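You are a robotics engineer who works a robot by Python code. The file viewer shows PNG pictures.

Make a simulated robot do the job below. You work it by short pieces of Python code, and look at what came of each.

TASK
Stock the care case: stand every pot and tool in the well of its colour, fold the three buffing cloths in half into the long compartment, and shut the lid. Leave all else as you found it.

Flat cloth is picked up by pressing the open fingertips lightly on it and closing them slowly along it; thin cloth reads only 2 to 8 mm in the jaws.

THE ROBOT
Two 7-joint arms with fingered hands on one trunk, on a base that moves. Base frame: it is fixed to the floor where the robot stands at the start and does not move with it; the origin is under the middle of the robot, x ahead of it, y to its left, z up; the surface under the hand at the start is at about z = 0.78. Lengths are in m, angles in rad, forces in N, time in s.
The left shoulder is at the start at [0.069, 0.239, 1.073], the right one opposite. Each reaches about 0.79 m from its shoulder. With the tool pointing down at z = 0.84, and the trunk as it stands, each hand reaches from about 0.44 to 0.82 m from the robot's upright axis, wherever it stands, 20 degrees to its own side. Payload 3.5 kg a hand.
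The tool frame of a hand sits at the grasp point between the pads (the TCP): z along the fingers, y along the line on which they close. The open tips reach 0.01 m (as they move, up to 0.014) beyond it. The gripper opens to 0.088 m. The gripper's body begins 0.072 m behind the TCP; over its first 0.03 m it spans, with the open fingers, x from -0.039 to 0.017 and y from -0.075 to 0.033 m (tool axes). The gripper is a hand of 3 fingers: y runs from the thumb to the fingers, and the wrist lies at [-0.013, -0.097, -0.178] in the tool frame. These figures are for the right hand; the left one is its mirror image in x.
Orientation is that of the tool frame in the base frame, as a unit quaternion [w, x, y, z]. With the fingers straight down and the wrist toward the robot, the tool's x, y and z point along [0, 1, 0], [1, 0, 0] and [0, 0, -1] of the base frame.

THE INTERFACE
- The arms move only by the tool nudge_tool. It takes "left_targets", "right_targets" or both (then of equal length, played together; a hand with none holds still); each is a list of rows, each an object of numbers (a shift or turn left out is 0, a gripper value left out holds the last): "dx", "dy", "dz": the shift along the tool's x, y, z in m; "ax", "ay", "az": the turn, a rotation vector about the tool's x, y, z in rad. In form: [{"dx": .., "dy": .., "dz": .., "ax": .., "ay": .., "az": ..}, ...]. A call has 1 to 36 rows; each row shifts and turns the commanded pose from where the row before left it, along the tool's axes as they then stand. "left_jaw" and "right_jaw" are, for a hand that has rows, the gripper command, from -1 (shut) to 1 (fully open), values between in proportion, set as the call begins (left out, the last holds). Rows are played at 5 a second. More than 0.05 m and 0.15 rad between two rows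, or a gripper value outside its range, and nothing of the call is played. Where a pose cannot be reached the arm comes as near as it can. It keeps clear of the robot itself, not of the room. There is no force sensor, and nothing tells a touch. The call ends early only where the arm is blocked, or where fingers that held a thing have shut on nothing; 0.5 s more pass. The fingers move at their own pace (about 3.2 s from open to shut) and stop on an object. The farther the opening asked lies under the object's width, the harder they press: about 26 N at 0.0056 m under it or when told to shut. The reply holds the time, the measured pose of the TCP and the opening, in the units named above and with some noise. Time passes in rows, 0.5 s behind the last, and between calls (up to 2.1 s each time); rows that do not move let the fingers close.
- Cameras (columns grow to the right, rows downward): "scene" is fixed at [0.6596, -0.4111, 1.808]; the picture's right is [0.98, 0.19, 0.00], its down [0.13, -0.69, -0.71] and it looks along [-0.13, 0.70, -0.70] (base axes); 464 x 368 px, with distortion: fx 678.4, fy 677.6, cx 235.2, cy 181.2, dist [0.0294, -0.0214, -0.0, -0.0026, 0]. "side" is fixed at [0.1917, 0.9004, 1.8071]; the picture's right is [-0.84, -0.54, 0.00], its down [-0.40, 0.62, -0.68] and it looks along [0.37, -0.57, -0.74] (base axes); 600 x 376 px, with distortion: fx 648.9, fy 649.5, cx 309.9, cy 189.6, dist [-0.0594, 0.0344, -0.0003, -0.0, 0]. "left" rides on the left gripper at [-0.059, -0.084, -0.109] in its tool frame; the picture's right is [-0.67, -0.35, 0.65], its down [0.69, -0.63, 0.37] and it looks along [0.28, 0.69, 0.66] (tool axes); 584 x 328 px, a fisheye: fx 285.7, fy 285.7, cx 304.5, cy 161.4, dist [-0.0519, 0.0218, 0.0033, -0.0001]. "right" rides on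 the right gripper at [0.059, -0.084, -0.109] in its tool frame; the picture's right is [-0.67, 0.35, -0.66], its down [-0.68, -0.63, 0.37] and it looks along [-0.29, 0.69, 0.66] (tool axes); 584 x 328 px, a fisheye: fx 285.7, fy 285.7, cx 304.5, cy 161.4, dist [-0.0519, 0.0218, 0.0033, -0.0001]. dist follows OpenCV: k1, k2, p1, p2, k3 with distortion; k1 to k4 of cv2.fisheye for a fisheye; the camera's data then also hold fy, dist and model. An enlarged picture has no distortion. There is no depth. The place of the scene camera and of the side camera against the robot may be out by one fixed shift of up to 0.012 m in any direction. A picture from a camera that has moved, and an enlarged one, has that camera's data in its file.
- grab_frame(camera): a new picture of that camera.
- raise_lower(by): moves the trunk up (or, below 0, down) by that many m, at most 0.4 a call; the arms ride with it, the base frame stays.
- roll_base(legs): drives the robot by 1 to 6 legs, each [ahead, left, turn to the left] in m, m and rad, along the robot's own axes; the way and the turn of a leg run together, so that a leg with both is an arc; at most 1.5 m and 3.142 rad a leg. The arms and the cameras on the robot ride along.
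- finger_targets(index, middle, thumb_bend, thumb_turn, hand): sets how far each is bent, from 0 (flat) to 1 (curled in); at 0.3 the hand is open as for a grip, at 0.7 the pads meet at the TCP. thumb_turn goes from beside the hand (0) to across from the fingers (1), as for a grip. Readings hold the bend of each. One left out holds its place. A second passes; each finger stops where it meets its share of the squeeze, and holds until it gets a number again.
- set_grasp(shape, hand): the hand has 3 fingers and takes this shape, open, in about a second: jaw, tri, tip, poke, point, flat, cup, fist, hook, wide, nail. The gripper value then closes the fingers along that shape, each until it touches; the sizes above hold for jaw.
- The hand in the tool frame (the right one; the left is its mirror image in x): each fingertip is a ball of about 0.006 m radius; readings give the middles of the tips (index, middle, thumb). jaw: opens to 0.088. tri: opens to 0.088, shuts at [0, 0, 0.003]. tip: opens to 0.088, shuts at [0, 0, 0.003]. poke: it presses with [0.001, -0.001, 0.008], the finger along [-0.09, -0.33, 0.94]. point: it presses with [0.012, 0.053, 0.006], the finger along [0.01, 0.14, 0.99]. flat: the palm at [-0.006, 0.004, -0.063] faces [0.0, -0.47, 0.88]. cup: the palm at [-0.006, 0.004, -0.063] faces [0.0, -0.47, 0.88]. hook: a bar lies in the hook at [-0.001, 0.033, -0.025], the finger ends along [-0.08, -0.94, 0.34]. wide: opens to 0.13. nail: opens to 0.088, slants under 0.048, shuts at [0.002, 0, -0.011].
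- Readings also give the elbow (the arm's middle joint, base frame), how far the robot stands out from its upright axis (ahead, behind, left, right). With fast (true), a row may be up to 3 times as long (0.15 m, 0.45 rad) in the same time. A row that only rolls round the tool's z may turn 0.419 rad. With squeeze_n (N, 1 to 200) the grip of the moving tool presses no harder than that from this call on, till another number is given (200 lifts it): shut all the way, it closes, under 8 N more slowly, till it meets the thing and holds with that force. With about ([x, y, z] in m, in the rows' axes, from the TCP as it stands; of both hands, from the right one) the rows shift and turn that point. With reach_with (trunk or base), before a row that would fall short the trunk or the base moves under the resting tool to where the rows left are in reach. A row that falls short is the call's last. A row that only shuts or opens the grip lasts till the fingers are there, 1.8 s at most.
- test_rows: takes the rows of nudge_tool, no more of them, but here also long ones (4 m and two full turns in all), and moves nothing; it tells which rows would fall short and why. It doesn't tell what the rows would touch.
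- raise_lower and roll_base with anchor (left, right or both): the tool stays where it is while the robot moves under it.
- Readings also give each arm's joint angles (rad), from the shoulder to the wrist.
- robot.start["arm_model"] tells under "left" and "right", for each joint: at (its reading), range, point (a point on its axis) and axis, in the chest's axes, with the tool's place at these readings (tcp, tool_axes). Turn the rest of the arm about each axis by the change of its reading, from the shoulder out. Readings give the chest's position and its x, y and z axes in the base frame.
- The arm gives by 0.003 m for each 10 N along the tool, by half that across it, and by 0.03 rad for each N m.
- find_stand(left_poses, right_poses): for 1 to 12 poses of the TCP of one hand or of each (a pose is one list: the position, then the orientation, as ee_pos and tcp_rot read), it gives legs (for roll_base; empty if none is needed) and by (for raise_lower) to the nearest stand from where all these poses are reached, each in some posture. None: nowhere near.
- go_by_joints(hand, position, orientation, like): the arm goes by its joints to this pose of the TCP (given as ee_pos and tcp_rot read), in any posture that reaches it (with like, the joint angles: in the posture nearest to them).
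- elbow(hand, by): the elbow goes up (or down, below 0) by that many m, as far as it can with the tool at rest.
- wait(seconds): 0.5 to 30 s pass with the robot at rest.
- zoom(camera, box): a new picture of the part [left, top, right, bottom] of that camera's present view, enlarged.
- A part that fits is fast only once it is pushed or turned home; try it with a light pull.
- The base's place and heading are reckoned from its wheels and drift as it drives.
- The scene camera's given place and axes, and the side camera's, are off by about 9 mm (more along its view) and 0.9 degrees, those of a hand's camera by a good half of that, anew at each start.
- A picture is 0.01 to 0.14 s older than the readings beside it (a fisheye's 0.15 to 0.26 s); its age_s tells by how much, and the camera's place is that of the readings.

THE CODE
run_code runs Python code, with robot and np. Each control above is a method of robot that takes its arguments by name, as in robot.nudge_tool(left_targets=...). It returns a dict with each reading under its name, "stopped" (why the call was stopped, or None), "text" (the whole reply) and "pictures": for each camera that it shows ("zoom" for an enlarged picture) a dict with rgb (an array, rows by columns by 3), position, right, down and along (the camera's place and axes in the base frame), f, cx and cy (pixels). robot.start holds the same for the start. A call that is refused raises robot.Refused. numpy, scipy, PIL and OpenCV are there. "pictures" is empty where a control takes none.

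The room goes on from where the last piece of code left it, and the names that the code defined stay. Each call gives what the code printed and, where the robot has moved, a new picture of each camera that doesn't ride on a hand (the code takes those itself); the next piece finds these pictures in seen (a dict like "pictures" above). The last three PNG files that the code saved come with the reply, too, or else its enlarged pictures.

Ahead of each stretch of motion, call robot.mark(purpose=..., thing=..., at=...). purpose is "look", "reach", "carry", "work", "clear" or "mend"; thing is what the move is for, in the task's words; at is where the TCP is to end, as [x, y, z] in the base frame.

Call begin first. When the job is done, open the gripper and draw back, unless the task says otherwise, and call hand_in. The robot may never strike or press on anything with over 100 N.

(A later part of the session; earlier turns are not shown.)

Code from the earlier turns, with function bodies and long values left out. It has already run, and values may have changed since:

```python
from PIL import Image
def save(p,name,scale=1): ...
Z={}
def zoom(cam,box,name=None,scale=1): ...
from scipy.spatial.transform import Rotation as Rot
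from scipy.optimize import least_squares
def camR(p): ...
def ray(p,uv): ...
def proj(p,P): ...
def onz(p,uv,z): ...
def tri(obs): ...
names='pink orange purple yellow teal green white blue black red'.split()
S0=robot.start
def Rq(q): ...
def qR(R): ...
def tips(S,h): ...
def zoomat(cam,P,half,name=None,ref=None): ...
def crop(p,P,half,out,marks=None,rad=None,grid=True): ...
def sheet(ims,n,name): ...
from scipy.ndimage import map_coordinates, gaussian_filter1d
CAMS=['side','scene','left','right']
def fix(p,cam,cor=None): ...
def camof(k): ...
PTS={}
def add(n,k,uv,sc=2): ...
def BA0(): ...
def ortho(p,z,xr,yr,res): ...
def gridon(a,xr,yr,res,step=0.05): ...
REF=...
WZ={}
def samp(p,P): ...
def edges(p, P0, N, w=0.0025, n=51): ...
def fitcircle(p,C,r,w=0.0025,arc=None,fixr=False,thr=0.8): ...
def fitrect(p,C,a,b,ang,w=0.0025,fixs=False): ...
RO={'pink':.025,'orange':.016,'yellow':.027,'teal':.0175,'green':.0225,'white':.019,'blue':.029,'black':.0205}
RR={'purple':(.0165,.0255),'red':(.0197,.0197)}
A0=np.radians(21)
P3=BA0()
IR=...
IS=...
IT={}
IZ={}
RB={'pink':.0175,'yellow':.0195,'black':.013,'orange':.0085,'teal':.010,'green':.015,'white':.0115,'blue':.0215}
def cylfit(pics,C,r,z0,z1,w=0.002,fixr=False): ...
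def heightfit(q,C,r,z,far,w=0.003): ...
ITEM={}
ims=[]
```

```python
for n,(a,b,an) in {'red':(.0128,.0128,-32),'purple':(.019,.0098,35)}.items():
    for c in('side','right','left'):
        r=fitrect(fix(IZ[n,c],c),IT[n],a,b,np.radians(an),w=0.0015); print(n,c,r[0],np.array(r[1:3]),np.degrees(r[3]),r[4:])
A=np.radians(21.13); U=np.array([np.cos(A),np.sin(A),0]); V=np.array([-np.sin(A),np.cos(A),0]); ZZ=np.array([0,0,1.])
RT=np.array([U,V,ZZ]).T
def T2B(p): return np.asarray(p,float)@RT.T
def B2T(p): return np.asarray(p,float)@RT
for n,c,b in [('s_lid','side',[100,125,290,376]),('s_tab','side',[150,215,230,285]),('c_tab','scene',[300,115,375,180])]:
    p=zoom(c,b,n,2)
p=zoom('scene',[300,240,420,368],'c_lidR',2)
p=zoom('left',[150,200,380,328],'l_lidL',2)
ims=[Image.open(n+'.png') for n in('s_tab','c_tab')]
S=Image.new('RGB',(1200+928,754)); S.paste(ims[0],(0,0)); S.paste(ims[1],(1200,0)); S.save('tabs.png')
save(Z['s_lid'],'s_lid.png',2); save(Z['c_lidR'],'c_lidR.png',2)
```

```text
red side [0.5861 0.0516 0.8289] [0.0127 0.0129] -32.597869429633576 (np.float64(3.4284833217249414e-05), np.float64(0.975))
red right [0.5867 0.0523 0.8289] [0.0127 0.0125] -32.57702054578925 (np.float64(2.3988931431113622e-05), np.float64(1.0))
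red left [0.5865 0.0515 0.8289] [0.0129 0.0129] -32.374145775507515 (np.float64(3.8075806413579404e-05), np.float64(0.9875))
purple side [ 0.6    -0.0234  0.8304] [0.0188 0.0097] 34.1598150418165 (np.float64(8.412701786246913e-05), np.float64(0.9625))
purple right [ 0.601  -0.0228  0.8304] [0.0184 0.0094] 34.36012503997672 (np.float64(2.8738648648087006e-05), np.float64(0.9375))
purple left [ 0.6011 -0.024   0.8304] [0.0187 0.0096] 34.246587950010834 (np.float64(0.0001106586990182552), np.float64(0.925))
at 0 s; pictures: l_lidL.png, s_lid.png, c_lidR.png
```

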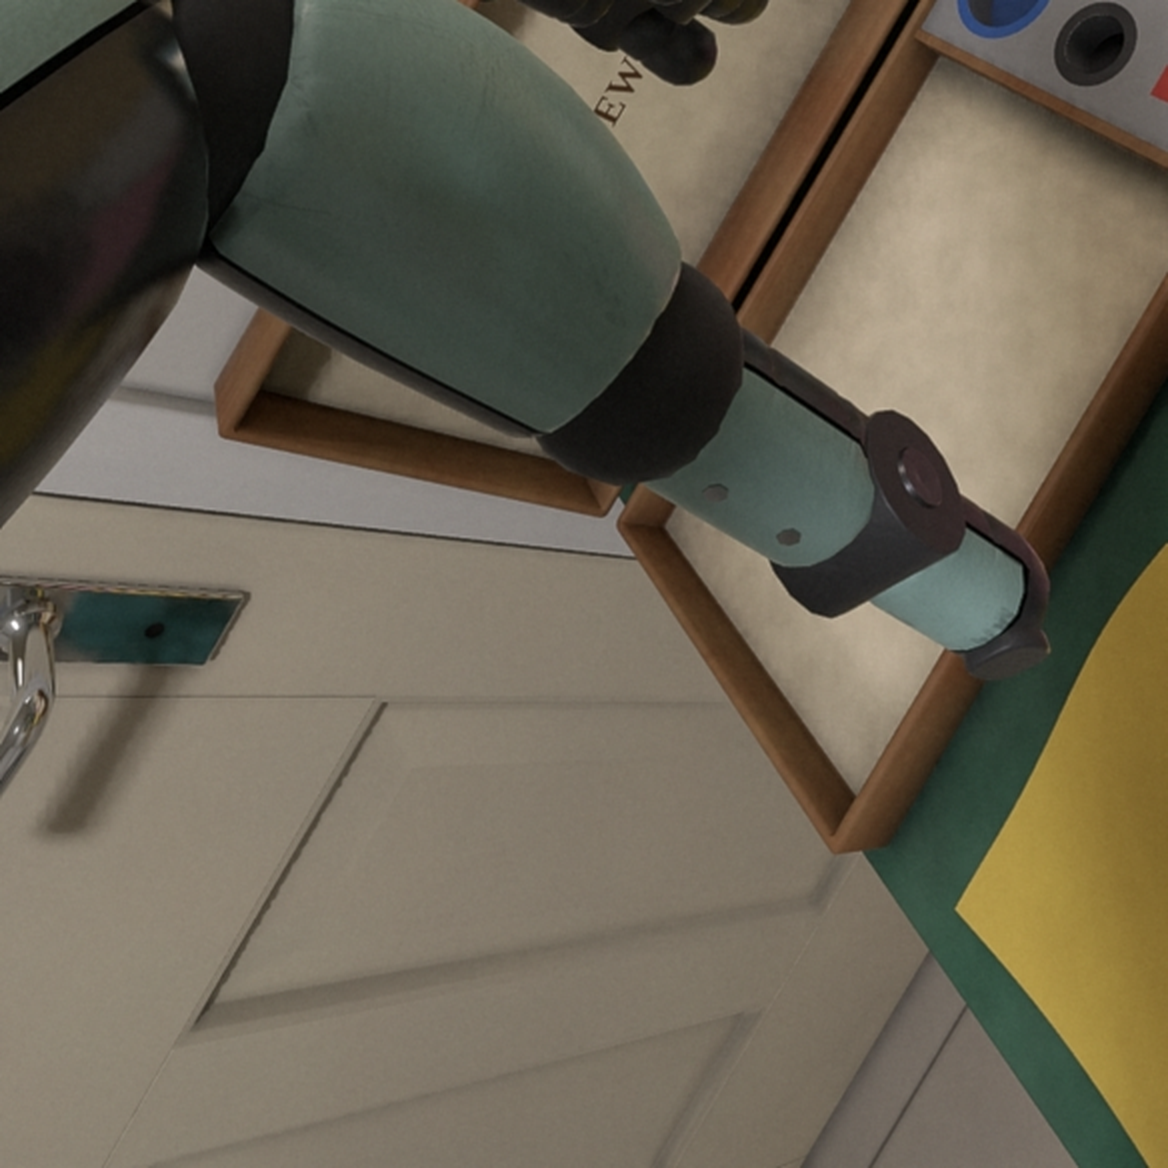

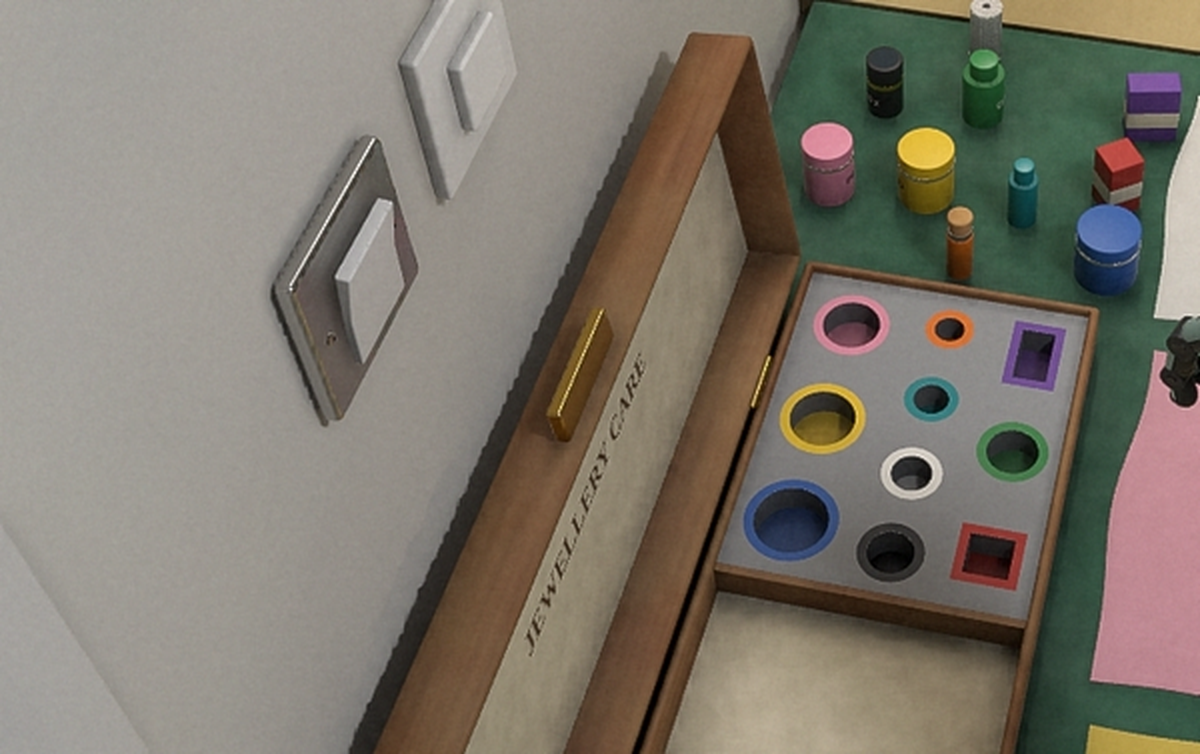

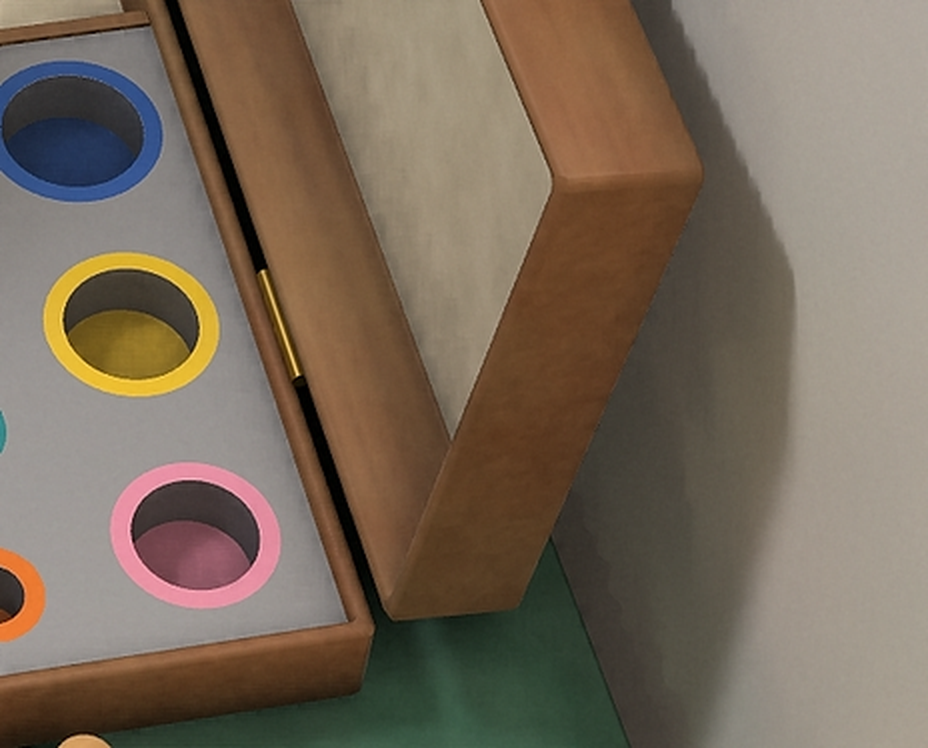

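```python
def F(k): return fix(Z[k],camof(k))
def t2(*obs):
    X,e=tri([(F(k),(np.array(uv)+.5)/2-.5) for k,uv in obs]); return B2T(X),(np.array(e)*1e3).round(1)
print('lid top front R',t2(('c_lidR',(556,186)),('s_lid',(750,38)),('r_wells',(944,742))))
print('lid top back R',t2(('c_lidR',(701,178)),('s_lid',(691,34))))
print('lid low front R',t2(('c_lidR',(388,612)),('s_lid',(799,257))))
print('case back R',t2(('c_lidR',(372,628)),('s_lid',(808,264))))
print('case front R',t2(('s_lid',(1098,310)),('l_wells',(1006,220))))
print('hinge R a',t2(('c_lidR',(299,380)),('s_lid',(770,357))),t2(('c_lidR',(262,270)),('s_lid',(754,405))))
print('case back L',t2(('c_case',(398,311)),('l_lidL',(617,523))))
print('case front L',t2(('c_case',(98,345)),('l_lidL',(836,852))))
print('lid top front L',t2(('c_case',(454,52)),('l_lidL',(220,434))))
print('floor back L',t2(('c_case',(389,347)),('l_lidL',(664,527))))
print('floor back R',t2(('c_case',(485,654)),('l_lidL',(941,56))))
print('divider back',t2(('c_case',(499,655)),('l_lidL',(917,36)),('s_lid',(716,569))))
print('tab R',t2(('c_case',(622,358)),('s_lid',(600,310))),'tab L',t2(('c_case',(585,271)),('s_lid',(555,417))))
print('tab base R',t2(('c_case',(613,388)),('s_lid',(612,333)),('r_wells',(514,375))))
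print('wall', B2T(onz(F('c_lidR'),[(552/2,540/2),(632/2,745/2)],0.781)))
print('table front',B2T(onz(F('c_cloth'),[(148/2,500/2),(141/2,740/2)],0.781)))
print('table left',B2T(onz(F('c_cloth'),[(400/2,57/2),(635/2,33/2)],0.781)))
for k,uv in [('s_cloth',(854,112)),('s_cloth',(511,55)),('s_cloth',(461,308)),('s_cloth',(847,380)),('s_cloth',(461,343)),('s_cloth',(853,417)),('s_cloth',(397,679)),('c_cloth',(186,437)),('c_cloth',(179,400)),('c_cloth',(629,350)),('c_cloth',(590,56))]:
    print(k,uv,B2T(onz(F(k),np.array(uv)/2,0.782)))
ITEM['red']=dict(c=np.array([0.5864,0.0518]),r=0.013,top=0.829,ang=np.radians(-32.5))
ITEM['purple']=dict(c=np.array([0.6006,-0.0234]),r=0.010,top=0.8305,ang=np.radians(34.25-90))
def Rdown(yaw,pitch=0,roll=0):
    R0=np.array([[0,1,0],[1,0,0],[0,0,-1.]]).T
    return Rot.from_euler('z',yaw).as_matrix()@Rot.from_euler('y',-pitch).as_matrix()@Rot.from_euler('x',roll).as_matrix()@R0
def pose7(p,R): return [float(x) for x in np.r_[p,qR(R)]]
for n in names:
    c=ITEM[n]['c']; ya=ITEM[n].get('ang',np.arctan2(c[1]-.239,c[0]-.069))
    r=robot.find_stand(left_poses=[pose7([*c,0.82],Rdown(ya)),pose7([*c,0.89],Rdown(ya))]); print(n,round(np.degrees(ya)),r['text'])
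```

```text
lid top front R (array([ 0.7826, -0.0356,  1.0151]), array([2.1, 1. , 2.3]))
lid top back R (array([ 0.8206, -0.0367,  1.0086]), array([0., 0.]))
lid low front R (array([ 0.7626, -0.0344,  0.8182]), array([0.3, 0.3]))
case back R (array([ 0.7577, -0.0351,  0.8118]), array([0.5, 0.5]))
case front R (array([ 0.5601, -0.0354,  0.814 ]), array([0.6, 0.6]))
hinge R a (array([0.7601, 0.0493, 0.8158]), array([0.2, 0.2])) (array([0.7593, 0.0895, 0.8178]), array([0.1, 0.1]))
case back L (array([0.7574, 0.4984, 0.8127]), array([0.6, 0.6]))
case front L (array([0.5588, 0.4959, 0.8161]), array([0.5, 0.5]))
lid top front L (array([0.7822, 0.498 , 1.0141]), array([0.9, 0.9]))
floor back L (array([0.7515, 0.4932, 0.7867]), array([0.3, 0.3]))
floor back R (array([0.7424, 0.2075, 0.8005]), array([4.3, 4.3]))
divider back (array([0.7514, 0.2029, 0.8084]), array([0.2, 0.3, 0.2]))
tab R (array([0.7952, 0.1976, 1.0346]), array([0.2, 0.2])) tab L (array([0.7952, 0.2661, 1.0347]), array([0.3, 0.3]))
tab base R (array([0.7921, 0.1962, 1.015 ]), array([0.8, 0.5, 0.5]))
wall [[ 0.8298  0.0027  0.781 ]
 [ 0.8306 -0.0677  0.781 ]]
table front [[0.2513 0.1832 0.781 ]
 [0.2514 0.0365 0.781 ]]
table left [[0.4028 0.5107 0.781 ]
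 [0.555  0.5079 0.781 ]]
s_cloth (854, 112) [[ 0.2683 -0.3034  0.782 ]]
s_cloth (511, 55) [[ 0.5193 -0.3106  0.782 ]]
s_cloth (461, 308) [[ 0.5234 -0.0625  0.782 ]]
s_cloth (847, 380) [[ 0.272  -0.0555  0.782 ]]
s_cloth (461, 343) [[ 0.5194 -0.0333  0.782 ]]
s_cloth (853, 417) [[ 0.2682 -0.0266  0.782 ]]
s_cloth (397, 679) [[0.5227 0.2147 0.782 ]]
c_cloth (186, 437) [[0.271  0.2219 0.782 ]]
c_cloth (179, 400) [[0.2669 0.2488 0.782 ]]
c_cloth (629, 350) [[0.5187 0.242  0.782 ]]
c_cloth (590, 56) [[0.5236 0.4899 0.782 ]]
pink -7 legs: [[0.0, 0.0, -0.524]]
by: -0.1
orange -7 legs: []
by: -0.1
purple -56 legs: [[0.0, 0.0, -0.262]]
by: 0.0
yellow -11 legs: [[0.0, 0.0, -0.262]]
by: -0.1
teal -14 legs: []
by: -0.1
green -18 legs: [[0.0, 0.0, -0.262]]
by: -0.1
white -21 legs: [[0.0, 0.0, -0.524]]
by: -0.1
blue -14 legs: []
by: 0.0
black -14 legs: [[0.0, 0.0, -0.524]]
by: -0.1
red -32 legs: []
by: 0.0
at 0 s; pictures: scene, side
```

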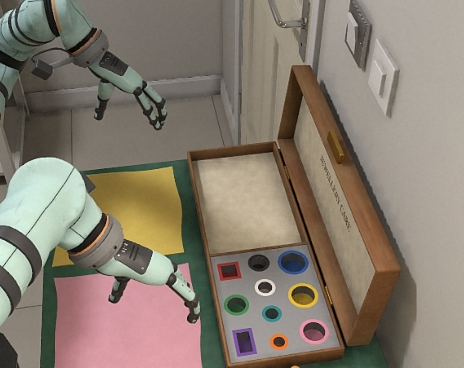

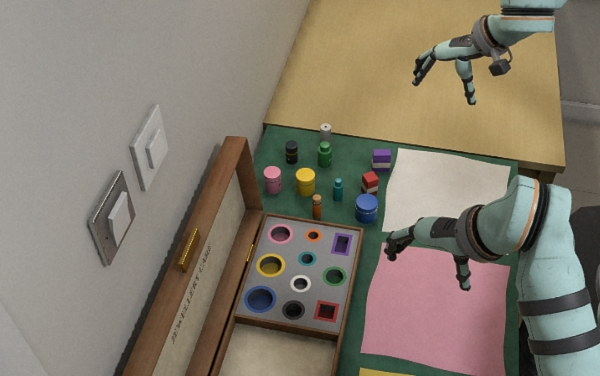

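```python
AM=S0['arm_model']
def fk(h,q,full=False):
    m=AM[h]; R=np.eye(3); t=np.zeros(3); pts=[]; axs=[]
    for i in range(7):
        a=R@np.array(m['axis'][i]); a/=np.linalg.norm(a); p=R@np.array(m['point'][i])+t; pts.append(p); axs.append(a)
        Ri=Rot.from_rotvec(a*(q[i]-m['at'][i])).as_matrix(); R=Ri@R; t=Ri@(t-p)+p
    P=R@np.array(m['tcp'])+t; Rt=R@np.array(m['tool_axes']).T
    return (P,Rt,np.array(pts),np.array(axs)) if full else (P,Rt)
def chest(S): return np.array(S['chest position']),np.array(S['chest axes']).T
for h in('left','right'):
    cp,cR=chest(S0); P,R,pts,axs=fk(h,AM[h]['at'],True); print(cp+cR@P,(cR@R).round(3)); print(cp+pts@cR.T)
    print(np.linalg.norm(pts[3]-pts[1]),np.linalg.norm(pts[5]-pts[3]),(pts[5:]-P)@R, axs[5:]@R)
WELL={n:P3['w_'+n].copy() for n in names}
def ps(hand,sh):
    o=[]
    for n in('pink','black','white','purple','blue'):
        c=ITEM[n]['c']; ya=ITEM[n].get('ang',sh); o.append(pose7([*c,0.82],Rdown(ya)))
        if n in('pink','black'): o.append(pose7([*c,0.89],Rdown(ya)))
    for n in('blue','pink','red','purple'): o.append(pose7([*WELL[n][:2],0.82],Rdown(A)))
    o.append(pose7([*WELL['blue'][:2],0.89],Rdown(A)))
    return o
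print(robot.find_stand(left_poses=ps('left',-0.1))['text'])
print(robot.find_stand(right_poses=ps('right',A))['text'])
```

```text
[0.3217 0.3966 1.1162] [[ 0.001  1.     0.004]
 [ 1.    -0.001  0.001]
 [ 0.001  0.004 -1.   ]]
[[0.0786 0.1731 1.0673]
 [0.0688 0.2395 1.0727]
 [0.0546 0.3285 1.0787]
 [0.04   0.5378 1.1146]
 [0.1039 0.5129 1.1817]
 [0.2243 0.4092 1.2938]
 [0.2575 0.4092 1.2499]]
0.3025721401583431 0.28737252826253246 [[ 0.0127 -0.0968 -0.1779]
 [ 0.0127 -0.0638 -0.1339]] [[-0.278  -0.9559  0.0942]
 [ 0.     -0.6019 -0.7986]]
[0.4609 0.0565 1.1184] [[-0.001  1.     0.001]
 [ 1.     0.001  0.001]
 [ 0.001  0.001 -1.   ]]
[[ 0.0786 -0.1729  1.0673]
 [ 0.098  -0.2298  1.098 ]
 [ 0.1635 -0.2416  1.1591]
 [ 0.3213 -0.2406  1.3017]
 [ 0.3494 -0.1496  1.3131]
 [ 0.3637  0.0435  1.2961]
 [ 0.3969  0.0436  1.2522]]
0.3024725442085612 0.28730309779046936 [[-0.0128 -0.0969 -0.1778]
 [-0.0127 -0.0638 -0.1339]] [[ 0.4502 -0.2898  0.8446]
 [ 0.      0.6018  0.7987]]
legs: [[0.0, 0.0, -0.524]]
by: -0.1
legs: [[0.0, 0.0, 1.047]]
by: 0.0
at 0 s; pictures: scene, side
```

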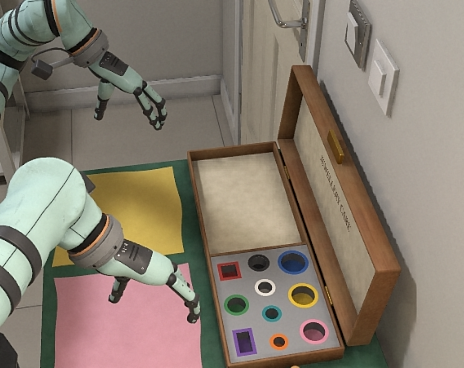

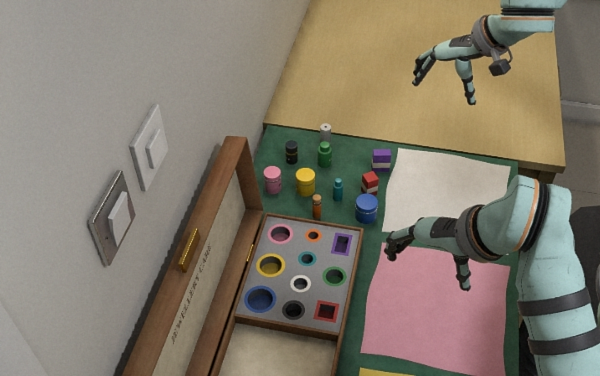

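```python
def ik(h,P,R,q0,cp,cR,wq=0.02,qn=None):
    Pc=cR.T@(P-cp); Rc=cR.T@R; rg=np.array(AM[h]['range']); qn=np.array(q0 if qn is None else qn)
    def f(q):
        p,r=fk(h,q); return np.r_[(p-Pc)*100,Rot.from_matrix(r@Rc.T).as_rotvec()*20,wq*(q-qn)]
    s=least_squares(f,np.clip(q0,rg[:,0]+1e-3,rg[:,1]-1e-3),bounds=(rg[:,0],rg[:,1]),max_nfev=60)
    return s.x,np.linalg.norm(s.fun[:3])*10,np.linalg.norm(s.fun[3:6])/20,np.min(np.minimum(s.x-rg[:,0],rg[:,1]-s.x))
cp,cR=chest(S0)
for turn in(-20,-30):
    Rb=Rot.from_euler('z',turn,degrees=True).as_matrix(); print('turn',turn)
    for n in('pink','black','white','purple','blue','red'):
        c=ITEM[n]['c']; ya=ITEM[n].get('ang',0)
        q,e,er,m=ik('left',np.r_[c,0.82],Rdown(ya),AM['left']['at'],Rb@cp,Rb@cR)
        q2,e2,er2,m2=ik('left',np.r_[WELL[n][:2],0.825],Rdown(A),q,Rb@cp,Rb@cR)
        el=lambda q:(Rb@cp+Rb@cR@fk('left',q,True)[2][3]).round(2)
        print(n,q.round(2),round(e,1),round(m,2),el(q),'|',q2.round(2),round(e2,1),round(m2,2),el(q2))
sc=fix(S0['pictures']['scene'],'scene'); sd=fix(S0['pictures']['side'],'side')
print('furniture left',B2T(onz(sc,[(22,160),(5,180),(25,120)],0)),'baseboard',B2T(onz(sc,[(30,113),(220,95)],0)))
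print('wood table',B2T(onz(sd,[(565,165),(556,100)],0.79)))
p=zoom('side',[480,120,600,260],'s_base',2); p=zoom('scene',[0,60,120,368],'c_left',2)
```

```text
turn -20
pink [-1.15  2.57  0.83  1.34  1.49 -0.5   1.37] 34.4 0.0 [0.41 0.3  1.16] | [-1.08  2.31  0.78  1.66  1.33 -0.88  1.9 ] 0.0 0.08 [0.38 0.37 1.17]
black [-1.15  2.57  0.96  1.45  1.3  -0.57  1.6 ] 76.8 0.0 [0.42 0.3  1.16] | [-1.15  1.67  0.87  2.01  1.1  -0.92  1.67] 0.0 0.0 [0.23 0.48 1.14]
white [-1.15  2.57  1.07  1.6   1.2  -0.66  1.79] 101.9 0.0 [0.42 0.3  1.17] | [-1.15  1.85  0.89  2.02  1.11 -1.01  1.88] 0.0 0.0 [0.28 0.46 1.15]
purple [-1.15  2.57  1.04  1.76  1.52 -0.32  0.62] 27.8 0.0 [0.42 0.3  1.17] | [-1.15  2.14  0.96  2.16  1.19 -1.3   2.33] 0.0 0.0 [0.35 0.41 1.17]
blue [-1.15  2.39  1.01  2.11  1.12 -1.14  2.18] 0.0 0.0 [0.39 0.35 1.17] | [-1.15  1.87  0.83  1.73  1.24 -0.76  1.54] 0.0 0.0 [0.28 0.46 1.15]
red [-1.15  2.48  1.01  1.89  1.1  -0.61  1.44] 0.0 0.0 [0.41 0.32 1.17] | [-1.15  1.56  0.88  2.24  1.02 -1.08  1.83] 0.0 0.0 [0.2  0.49 1.14]
turn -30
pink [-1.15  2.45  0.69  1.31  1.63 -0.5   1.28] 0.0 0.0 [0.45 0.26 1.16] | [-1.07  1.96  0.78  1.8   1.24 -0.98  1.9 ] 0.0 0.08 [0.38 0.38 1.16]
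black [-1.15  2.57  0.79  1.31  1.54 -0.59  1.5 ] 19.1 0.0 [0.46 0.23 1.16] | [-1.15  1.3   0.88  2.06  1.11 -0.97  1.51] 0.0 0.0 [0.21 0.47 1.12]
white [-1.15  2.57  0.95  1.49  1.36 -0.75  1.79] 40.2 0.0 [0.46 0.22 1.16] | [-1.15  1.48  0.88  2.1   1.09 -1.06  1.76] 0.0 0.0 [0.26 0.46 1.13]
purple [-1.07  2.44  0.84  1.82  1.43 -0.3   0.75] 0.0 0.09 [0.45 0.26 1.18] | [-1.13  1.8   0.88  2.29  1.14 -1.36  2.3 ] 0.0 0.02 [0.34 0.41 1.15]
blue [ 0.19  1.34 -0.1   2.34  1.21 -1.78  1.91] 0.0 0.17 [0.37 0.4  0.99] | [-0.37  1.02  0.76  1.84  1.24 -1.51  1.14] 0.0 0.67 [0.24 0.45 0.95]
red [-1.15  2.19  0.94  2.05  1.   -0.67  1.51] 0.0 0.0 [0.42 0.33 1.17] | [-1.15  1.17  0.88  2.29  1.04 -1.11  1.62] 0.0 0.0 [0.17 0.48 1.11]
furniture left [[-0.0054  1.4641  0.    ]
 [-0.0633  1.3601  0.    ]
 [-0.0042  1.7142  0.    ]] baseboard [[0.0144 1.7583 0.    ]
 [0.8244 1.7499 0.    ]]
wood table [[ 0.1509 -0.326   0.79  ]
 [ 0.1603 -0.5519  0.79  ]]
at 0 s; pictures: s_base.png, c_left.png
```

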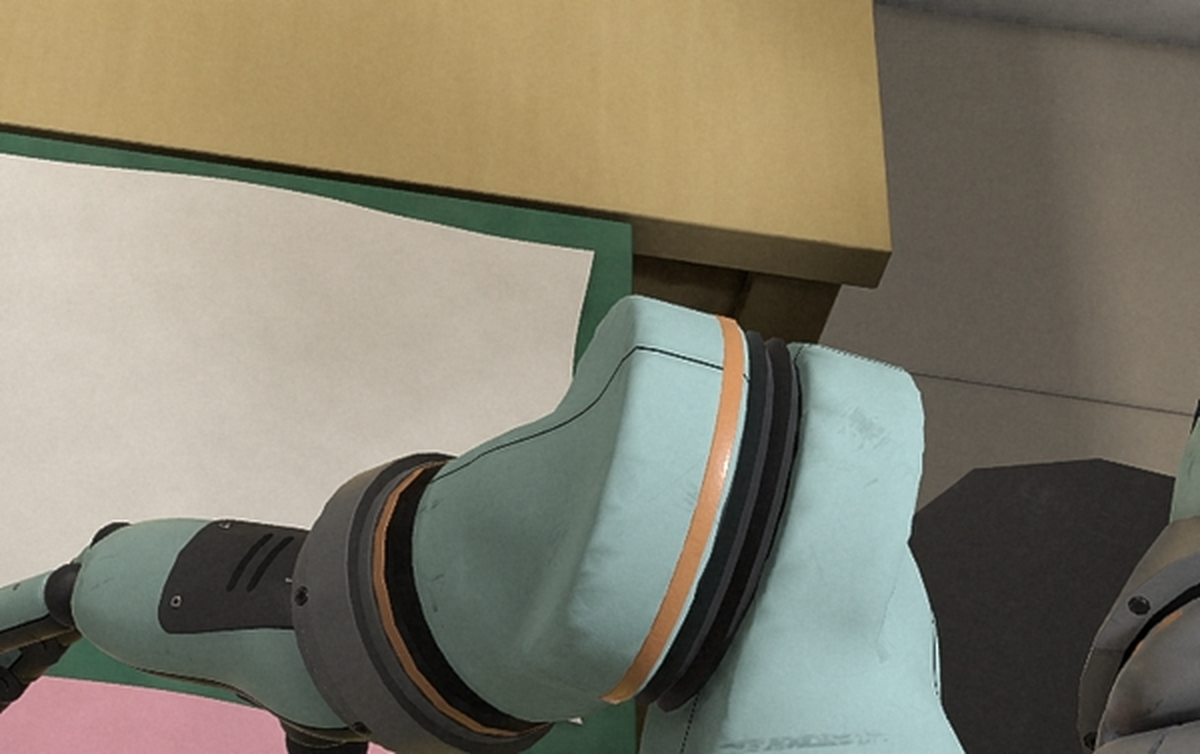

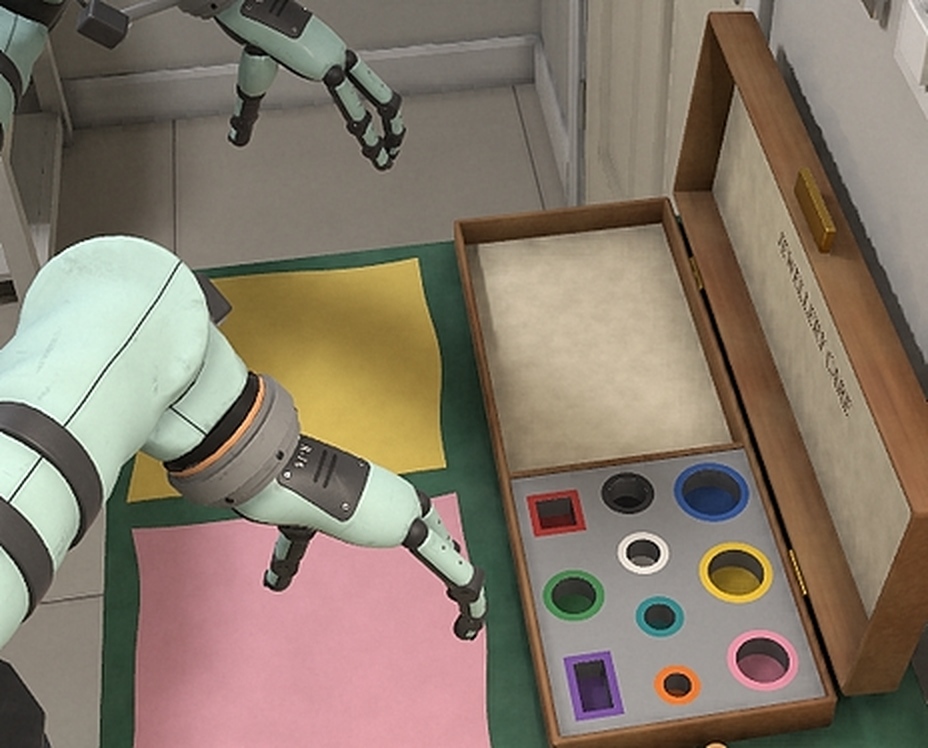

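```python
rng=np.random.default_rng(0)
def fkfast(h,q):
    m=AMn[h]; R=np.eye(3); t=np.zeros(3); pts=np.zeros((7,3)); axs=np.zeros((7,3))
    for i in range(7):
        a=R@m['axis'][i]; p=R@m['point'][i]+t; pts[i]=p; axs[i]=a; th=q[i]-m['at'][i]
        K=np.array([[0,-a[2],a[1]],[a[2],0,-a[0]],[-a[1],a[0],0]]); Ri=np.eye(3)+np.sin(th)*K+(1-np.cos(th))*K@K
        R=Ri@R; t=Ri@(t-p)+p
    return R@m['tcp']+t,R@m['tool_axes'].T,pts,axs
AMn={h:{k:np.array(v,float) for k,v in AM[h].items()} for h in AM}
for h in AMn: AMn[h]['axis']/=np.linalg.norm(AMn[h]['axis'],axis=1,keepdims=True)
def ik(h,P,R,q0,cp,cR,qn=None,it=60):
    Pc=cR.T@(P-cp); Rc=cR.T@R; rg=AMn[h]['range']; q=np.array(q0,float)
    for k in range(it):
        p,r,pts,axs=fkfast(h,q); e=np.r_[Pc-p,0.2*Rot.from_matrix(Rc@r.T).as_rotvec()]
        J=np.r_[np.cross(axs,p-pts).T,0.2*axs.T]; Ji=J.T@np.linalg.inv(J@J.T+1e-4*np.eye(6))
        dq=Ji@e
        if qn is not None and k<it-10: dq+=0.3*(np.eye(7)-Ji@J)@(qn-q)
        m=np.abs(dq).max(); q=np.clip(q+dq*min(1,0.3/max(m,1e-9)),rg[:,0],rg[:,1])
        if qn is None and m<1e-5: break
    return q,np.linalg.norm(e[:3])*1e3,np.linalg.norm(e[3:])/.2,np.min(np.minimum(q-rg[:,0],rg[:,1]-q))
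QN=np.array([1.2,0.6,-0.6,1.3,1.2,-1.5,1.6])
for turn in(-20,-30):
    Rb=Rot.from_euler('z',turn,degrees=True).as_matrix(); print('turn',turn)
    for n in('pink','black','white','purple','blue','red'):
        c=ITEM[n]['c']; ya=ITEM[n].get('ang',0)
        q,e,er,m=ik('left',np.r_[c,0.82],Rdown(ya),QN,Rb@cp,Rb@cR,QN)
        q2,e2,er2,m2=ik('left',np.r_[WELL[n][:2],0.825],Rdown(A),q,Rb@cp,Rb@cR,QN)
        el=lambda q:(Rb@cp+Rb@cR@fk('left',q,True)[2][3]).round(2)
        print(n,q.round(2),round(e,1),round(m,2),el(q),'|',q2.round(2),round(e2,1),round(m2,2),el(q2))
import inspect
print([m for m in dir(robot) if not m.startswith('_')])
```

```text
turn -20
pink [ 1.    1.03 -0.56  1.31  1.17 -1.39  1.13] 0.0 1.21 [0.43 0.32 0.98] | [ 0.59  1.39 -0.4   1.79  1.24 -1.56  1.73] 0.0 0.72 [0.35 0.43 1.02]
black [ 1.18  0.83 -0.66  1.15  1.08 -1.44  1.22] 0.0 1.12 [0.45 0.25 0.98] | [ 0.86  2.14 -1.34  2.11  0.95 -0.69  1.87] 0.0 0.41 [0.26 0.45 1.2 ]
white [ 1.24  0.68 -0.73  1.19  1.04 -1.58  1.44] 0.0 1.09 [0.46 0.2  0.97] | [ 0.79  2.01 -1.12  2.13  1.07 -0.93  1.95] 0.0 0.38 [0.29 0.45 1.18]
purple [ 0.91  0.91 -0.55  1.79  1.42 -1.4   0.58] 0.0 0.72 [0.42 0.31 0.94] | [ 0.63  1.65 -0.67  2.28  1.26 -1.62  2.24] 0.0 0.23 [0.34 0.44 1.09]
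blue [ 0.7   1.25 -0.57  2.23  1.22 -1.81  1.92] 0.0 0.28 [0.37 0.4  0.99] | [ 0.76  1.99 -1.14  1.84  1.2  -0.69  1.59] 0.0 0.58 [0.29 0.45 1.17]
red [ 0.77  1.14 -0.54  2.03  1.26 -1.43  1.11] 0.0 0.48 [0.39 0.37 0.97] | [-0.14  0.71  0.67  2.3   1.23 -2.02  1.31] 0.0 0.21 [0.17 0.42 0.86]
turn -30
pink [ 0.68  1.29 -0.39  1.47  1.24 -1.33  1.21] 0.0 1.04 [0.44 0.34 1.  ] | [ 0.73  1.92 -1.01  1.91  1.23 -1.02  1.9 ] 0.0 0.6 [0.38 0.39 1.15]
black [ 0.93  1.1  -0.53  1.37  1.16 -1.47  1.32] 0.0 1.14 [0.47 0.27 0.98] | [ 1.06  2.34 -1.77  2.13  0.74 -0.51  1.95] 0.0 0.22 [0.27 0.41 1.22]
white [ 1.03  0.95 -0.61  1.44  1.11 -1.65  1.56] 0.0 1.08 [0.48 0.22 0.97] | [ 0.93  2.25 -1.53  2.19  0.85 -0.7   2.07] 0.0 0.31 [0.3  0.4  1.22]
purple [ 0.63  1.13 -0.34  1.95  1.44 -1.34  0.63] 0.0 0.57 [0.43 0.32 0.95] | [-0.03  0.83  0.42  2.35  1.26 -2.29  1.86] 0.0 0.16 [0.28 0.38 0.87]
blue [ 0.62  1.73 -0.73  2.37  1.13 -1.42  2.11] 0.0 0.15 [0.4  0.38 1.11] | [ 0.87  2.2  -1.54  1.88  1.01 -0.43  1.72] 0.0 0.37 [0.32 0.4  1.21]
red [ 0.35  1.27 -0.17  2.16  1.26 -1.39  1.13] 0.0 0.36 [0.39 0.37 0.97] | [-0.31  0.53  0.96  2.33  1.27 -1.99  1.17] 0.0 0.18 [0.16 0.38 0.85]
['Refused', 'start']
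at 0 s; pictures: none, as the robot has not moved
```

```python
from scipy.spatial.transform import Slerp
from scipy.interpolate import PchipInterpolator
ST=dict(S0)
CMD={h:(np.array(S0[h+'_ee_pos']),Rq(S0[h+'_tcp_rot'])) for h in('left','right')}
def torows(start,poses):
    p,R=start; rows=[]
    for p2,R2 in poses:
        d=R.T@(p2-p); a=Rot.from_matrix(R.T@R2).as_rotvec()
        rows.append(dict(zip(('dx','dy','dz','ax','ay','az'),[float(x) for x in np.r_[d,a]]))); p,R=p2,R2
    return rows
def test(h,poses,start=None):
    return robot.test_rows(**{h+'_targets':torows(start or CMD[h],poses)})
for turn in(-15,-20,-25):
  Rb=Rot.from_euler('z',-turn,degrees=True).as_matrix()
  for n,P,ya in[('pink',np.r_[ITEM['pink']['c'],0.82],0),('black',np.r_[ITEM['black']['c'],0.82],0),('white',np.r_[ITEM['white']['c'],0.82],0),('wred',np.r_[WELL['red'][:2],0.82],A)]:
    r=test('left',[(Rb@(P+[0,0,.07]),Rb@Rdown(ya)),(Rb@P,Rb@Rdown(ya))]); print(turn,n,r['text'])
```

```text
-15 pink every row is in reach
left fingertips at the last pose, as now bent (base frame): [[0.746, 0.352, 0.819], [0.743, 0.366, 0.818], [0.649, 0.332, 0.82]]
-15 black every row is in reach
left fingertips at the last pose, as now bent (base frame): [[0.781, 0.268, 0.819], [0.779, 0.282, 0.818], [0.684, 0.247, 0.82]]
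-15 white every row is in reach
left fingertips at the last pose, as now bent (base frame): [[0.771, 0.175, 0.819], [0.769, 0.189, 0.818], [0.674, 0.155, 0.82]]
-15 wred every row is in reach
left fingertips at the last pose, as now bent (base frame): [[0.427, 0.504, 0.82], [0.42, 0.516, 0.819], [0.344, 0.45, 0.821]]
-20 pink every row is in reach
left fingertips at the last pose, as now bent (base frame): [[0.712, 0.416, 0.819], [0.708, 0.43, 0.818], [0.617, 0.387, 0.821]]
-20 black every row is in reach
left fingertips at the last pose, as now bent (base frame): [[0.755, 0.335, 0.819], [0.751, 0.349, 0.818], [0.66, 0.306, 0.82]]
-20 white every row is in reach
left fingertips at the last pose, as now bent (base frame): [[0.753, 0.242, 0.819], [0.749, 0.255, 0.818], [0.658, 0.213, 0.82]]
-20 wred every row is in reach
left fingertips at the last pose, as now bent (base frame): [[0.381, 0.539, 0.82], [0.373, 0.551, 0.819], [0.304, 0.478, 0.821]]
-25 pink every row is in reach
left fingertips at the last pose, as now bent (base frame): [[0.673, 0.477, 0.819], [0.668, 0.49, 0.819], [0.581, 0.439, 0.821]]
-25 black every row is in reach
left fingertips at the last pose, as now bent (base frame): [[0.723, 0.4, 0.819], [0.718, 0.413, 0.818], [0.631, 0.363, 0.821]]
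-25 white every row is in reach
left fingertips at the last pose, as now bent (base frame): [[0.729, 0.307, 0.819], [0.724, 0.32, 0.818], [0.637, 0.27, 0.821]]
-25 wred every row is in reach
left fingertips at the last pose, as now bent (base frame): [[0.333, 0.571, 0.82], [0.323, 0.581, 0.819], [0.261, 0.503, 0.821]]
at 0 s; pictures: scene, side
```

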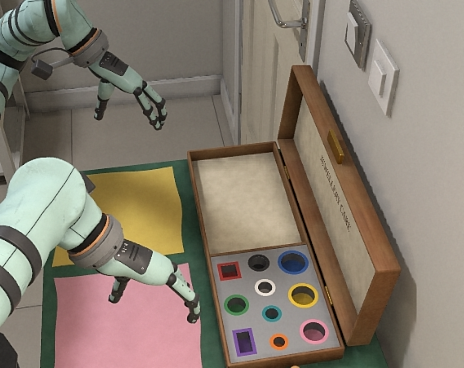

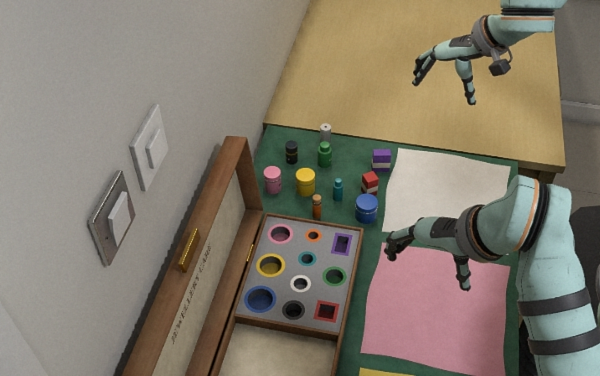

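```python
def upd(r):
    for k,v in r.items():
        if k not in('pictures','text','stopped'): ST[k]=v
    if r.get('stopped'): print('STOPPED',r['stopped'])
    return r
def meas(h): return np.array(ST[h+'_ee_pos']),Rq(ST[h+'_tcp_rot'])
robot.mark(purpose='reach',thing='blue pot',at=[0.559,0.113,0.819])
r=upd(robot.roll_base(legs=[[0,0,-0.35]])); print(r['text'])
LP=robot.grab_frame(camera='left'); save(LP['pictures']['left'],'l.png',2); print(LP.keys())
```

```text
time_s: 1.6
left_ee_pos: [0.4436, 0.2601, 1.1134]
left_tcp_rot: [0.001, 0.822, 0.569, -0.001]
left_width: 0.0877
left_shape: jaw
left_bend: [0.3, 0.3, 0.3, 0.97]
left_fingertips: [[-0.0044, 0.0485, 0.0018], [0.0094, 0.049, 0.0029], [0.0005, -0.0503, 0.0004]]
left_joint angles: [-0.569, 1.55, 1.635, 2.196, 2.501, -2.035, 1.244]
left_elbow: [0.226, 0.49, 1.1141]
right_ee_pos: [0.4546, -0.107, 1.1161]
right_tcp_rot: [0.0, 0.822, 0.57, -0.001]
right_width: 0.0877
right_shape: jaw
right_bend: [0.3, 0.3, 0.3, 0.97]
right_fingertips: [[0.0056, 0.0486, 0.0019], [-0.0083, 0.0502, 0.0025], [0.0002, -0.0497, 0.0017]]
right_joint angles: [2.51, 0.675, -1.51, 1.705, -2.021, 1.752, -2.119]
right_elbow: [0.217, -0.337, 1.302]
trunk travel left (down, up): [-0.157, 0.297]
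robot x, y, heading: [-0.0009, 0.0006, -0.363]
stands out: [0.53, 0.26, 0.61, 0.3]
chest position: [0.0405, -0.0125, 1.0752]
chest axes: [[0.9103, -0.3419, -0.2331], [0.3511, 0.9363, -0.0023], [0.219, -0.0798, 0.9724]]
dict_keys(['stopped', 'text', 'taken', 'pictures'])
at 2 s; pictures: scene, side, l.png
```

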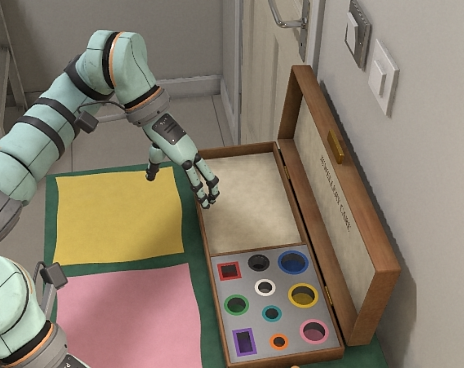

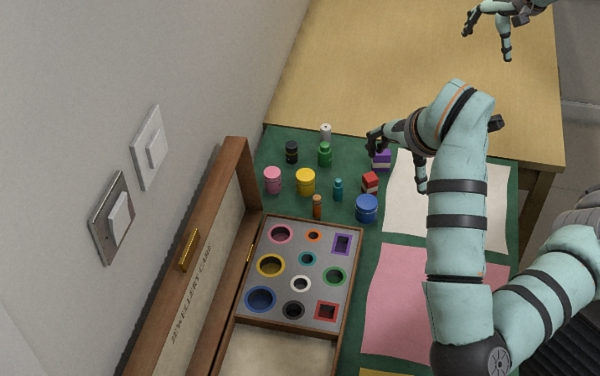

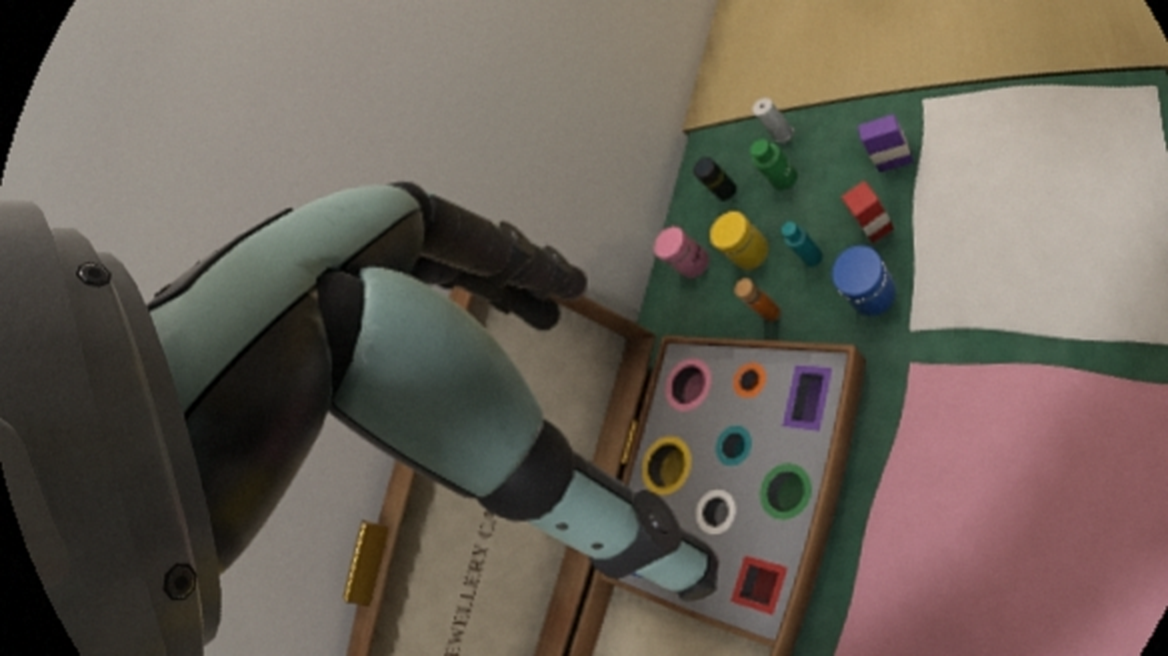

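```python
TW=np.zeros(4)  # told -> world: x,y,z,yaw
def Rz(a): return Rot.from_euler('z',a).as_matrix()
def toW(p,R=None,T=None):
    T=TW if T is None else T; M=Rz(T[3]); p2=M@np.asarray(p)+T[:3]
    return p2 if R is None else (p2,M@R)
def toT(p,R=None):
    M=Rz(TW[3]).T; p2=M@(np.asarray(p)-TW[:3])
    return p2 if R is None else (p2,M@R)
def setpose(p,pos,R):
    q=dict(p); q['position']=np.array(pos); q['right'],q['down'],q['along']=R.T; return q
def W(p,cam,T=None,cor=None):
    q=fix(p,cam,cor)
    if cam in('left','right'): q=setpose(q,*toW(q['position'],camR(q),T))
    return q
def inview(q,X,m=8):
    u,v=proj(q,X)[0]; H,Wd=q['rgb'].shape[:2]; return m<u<Wd-m and m<v<H-m and (X-q['position'])@q['along']>0.02
RRo={'purple':(.017,.026),'red':(.02,.02)}
def zoomsize(cam,ref,X,rad):
    d=np.linalg.norm(X-ref['position']); half=max(32 if cam in('left','right') else 40,rad/d*ref['f']*1.15)
    return zoomat(cam,X,half,ref=ref)
def ringobs(cam,which=None,w=0.004,minf=0.55,verbose=False):
    raw=robot.grab_frame(camera=cam)['pictures'][cam]; ref=W(raw,cam); obs=[]
    for n in (which or names):
        X=WELL[n]
        if not inview(ref,X): continue
        p=zoomsize(cam,ref,X,0.035); q=W(p,cam)
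        try:
            if n in RO: C,r,e,f=fitcircle(q,X,RO[n],w=w,fixr=True); C,r,e,f=fitcircle(q,C,RO[n],w=0.0015,fixr=True)
            else: C,a,b,an,e,f=fitrect(q,X,*RRo[n],A,w=w,fixs=True); C,a,b,an,e,f=fitrect(q,C,*RRo[n],an,w=0.0015,fixs=True)
        except Exception as ex: continue
        if verbose: print(n,((C-X)*1e3).round(2),round(f,2))
        if f>minf: obs.append((n,{k:v for k,v in p.items() if k!='rgb'},proj(q,C)[0],X))
    return raw,obs
def resid(cam,obs,T=None,cor=None):
    r=[]
    for n,p,uv,X in obs:
        q=W(p,cam,T,cor); r+=list((proj(q,X)[0]-uv)/q['f']*((X-q['position'])@q['along']))
    return np.array(r)
raw,obs=ringobs('left',verbose=True)
```

```text
pink [ 0.99 -1.63  0.  ] 1.0
orange [ 1.19 -1.43  0.  ] 1.0
purple [ 1.23 -1.12  0.  ] 1.0
yellow [ 1.32 -1.64  0.  ] 0.96
teal [ 1.41 -1.33  0.  ] 1.0
green [ 1.52 -1.12  0.  ] 1.0
white [ 1.7 -1.4  0. ] 1.0
blue [-0.69 -0.68  0.  ] 0.04
black [ 1.74 -1.42  0.  ] 0.24
red [ 1.89 -1.12  0.  ] 1.0
at 2 s; pictures: 148_zoom.png, 149_zoom.png, 150_zoom.png
```

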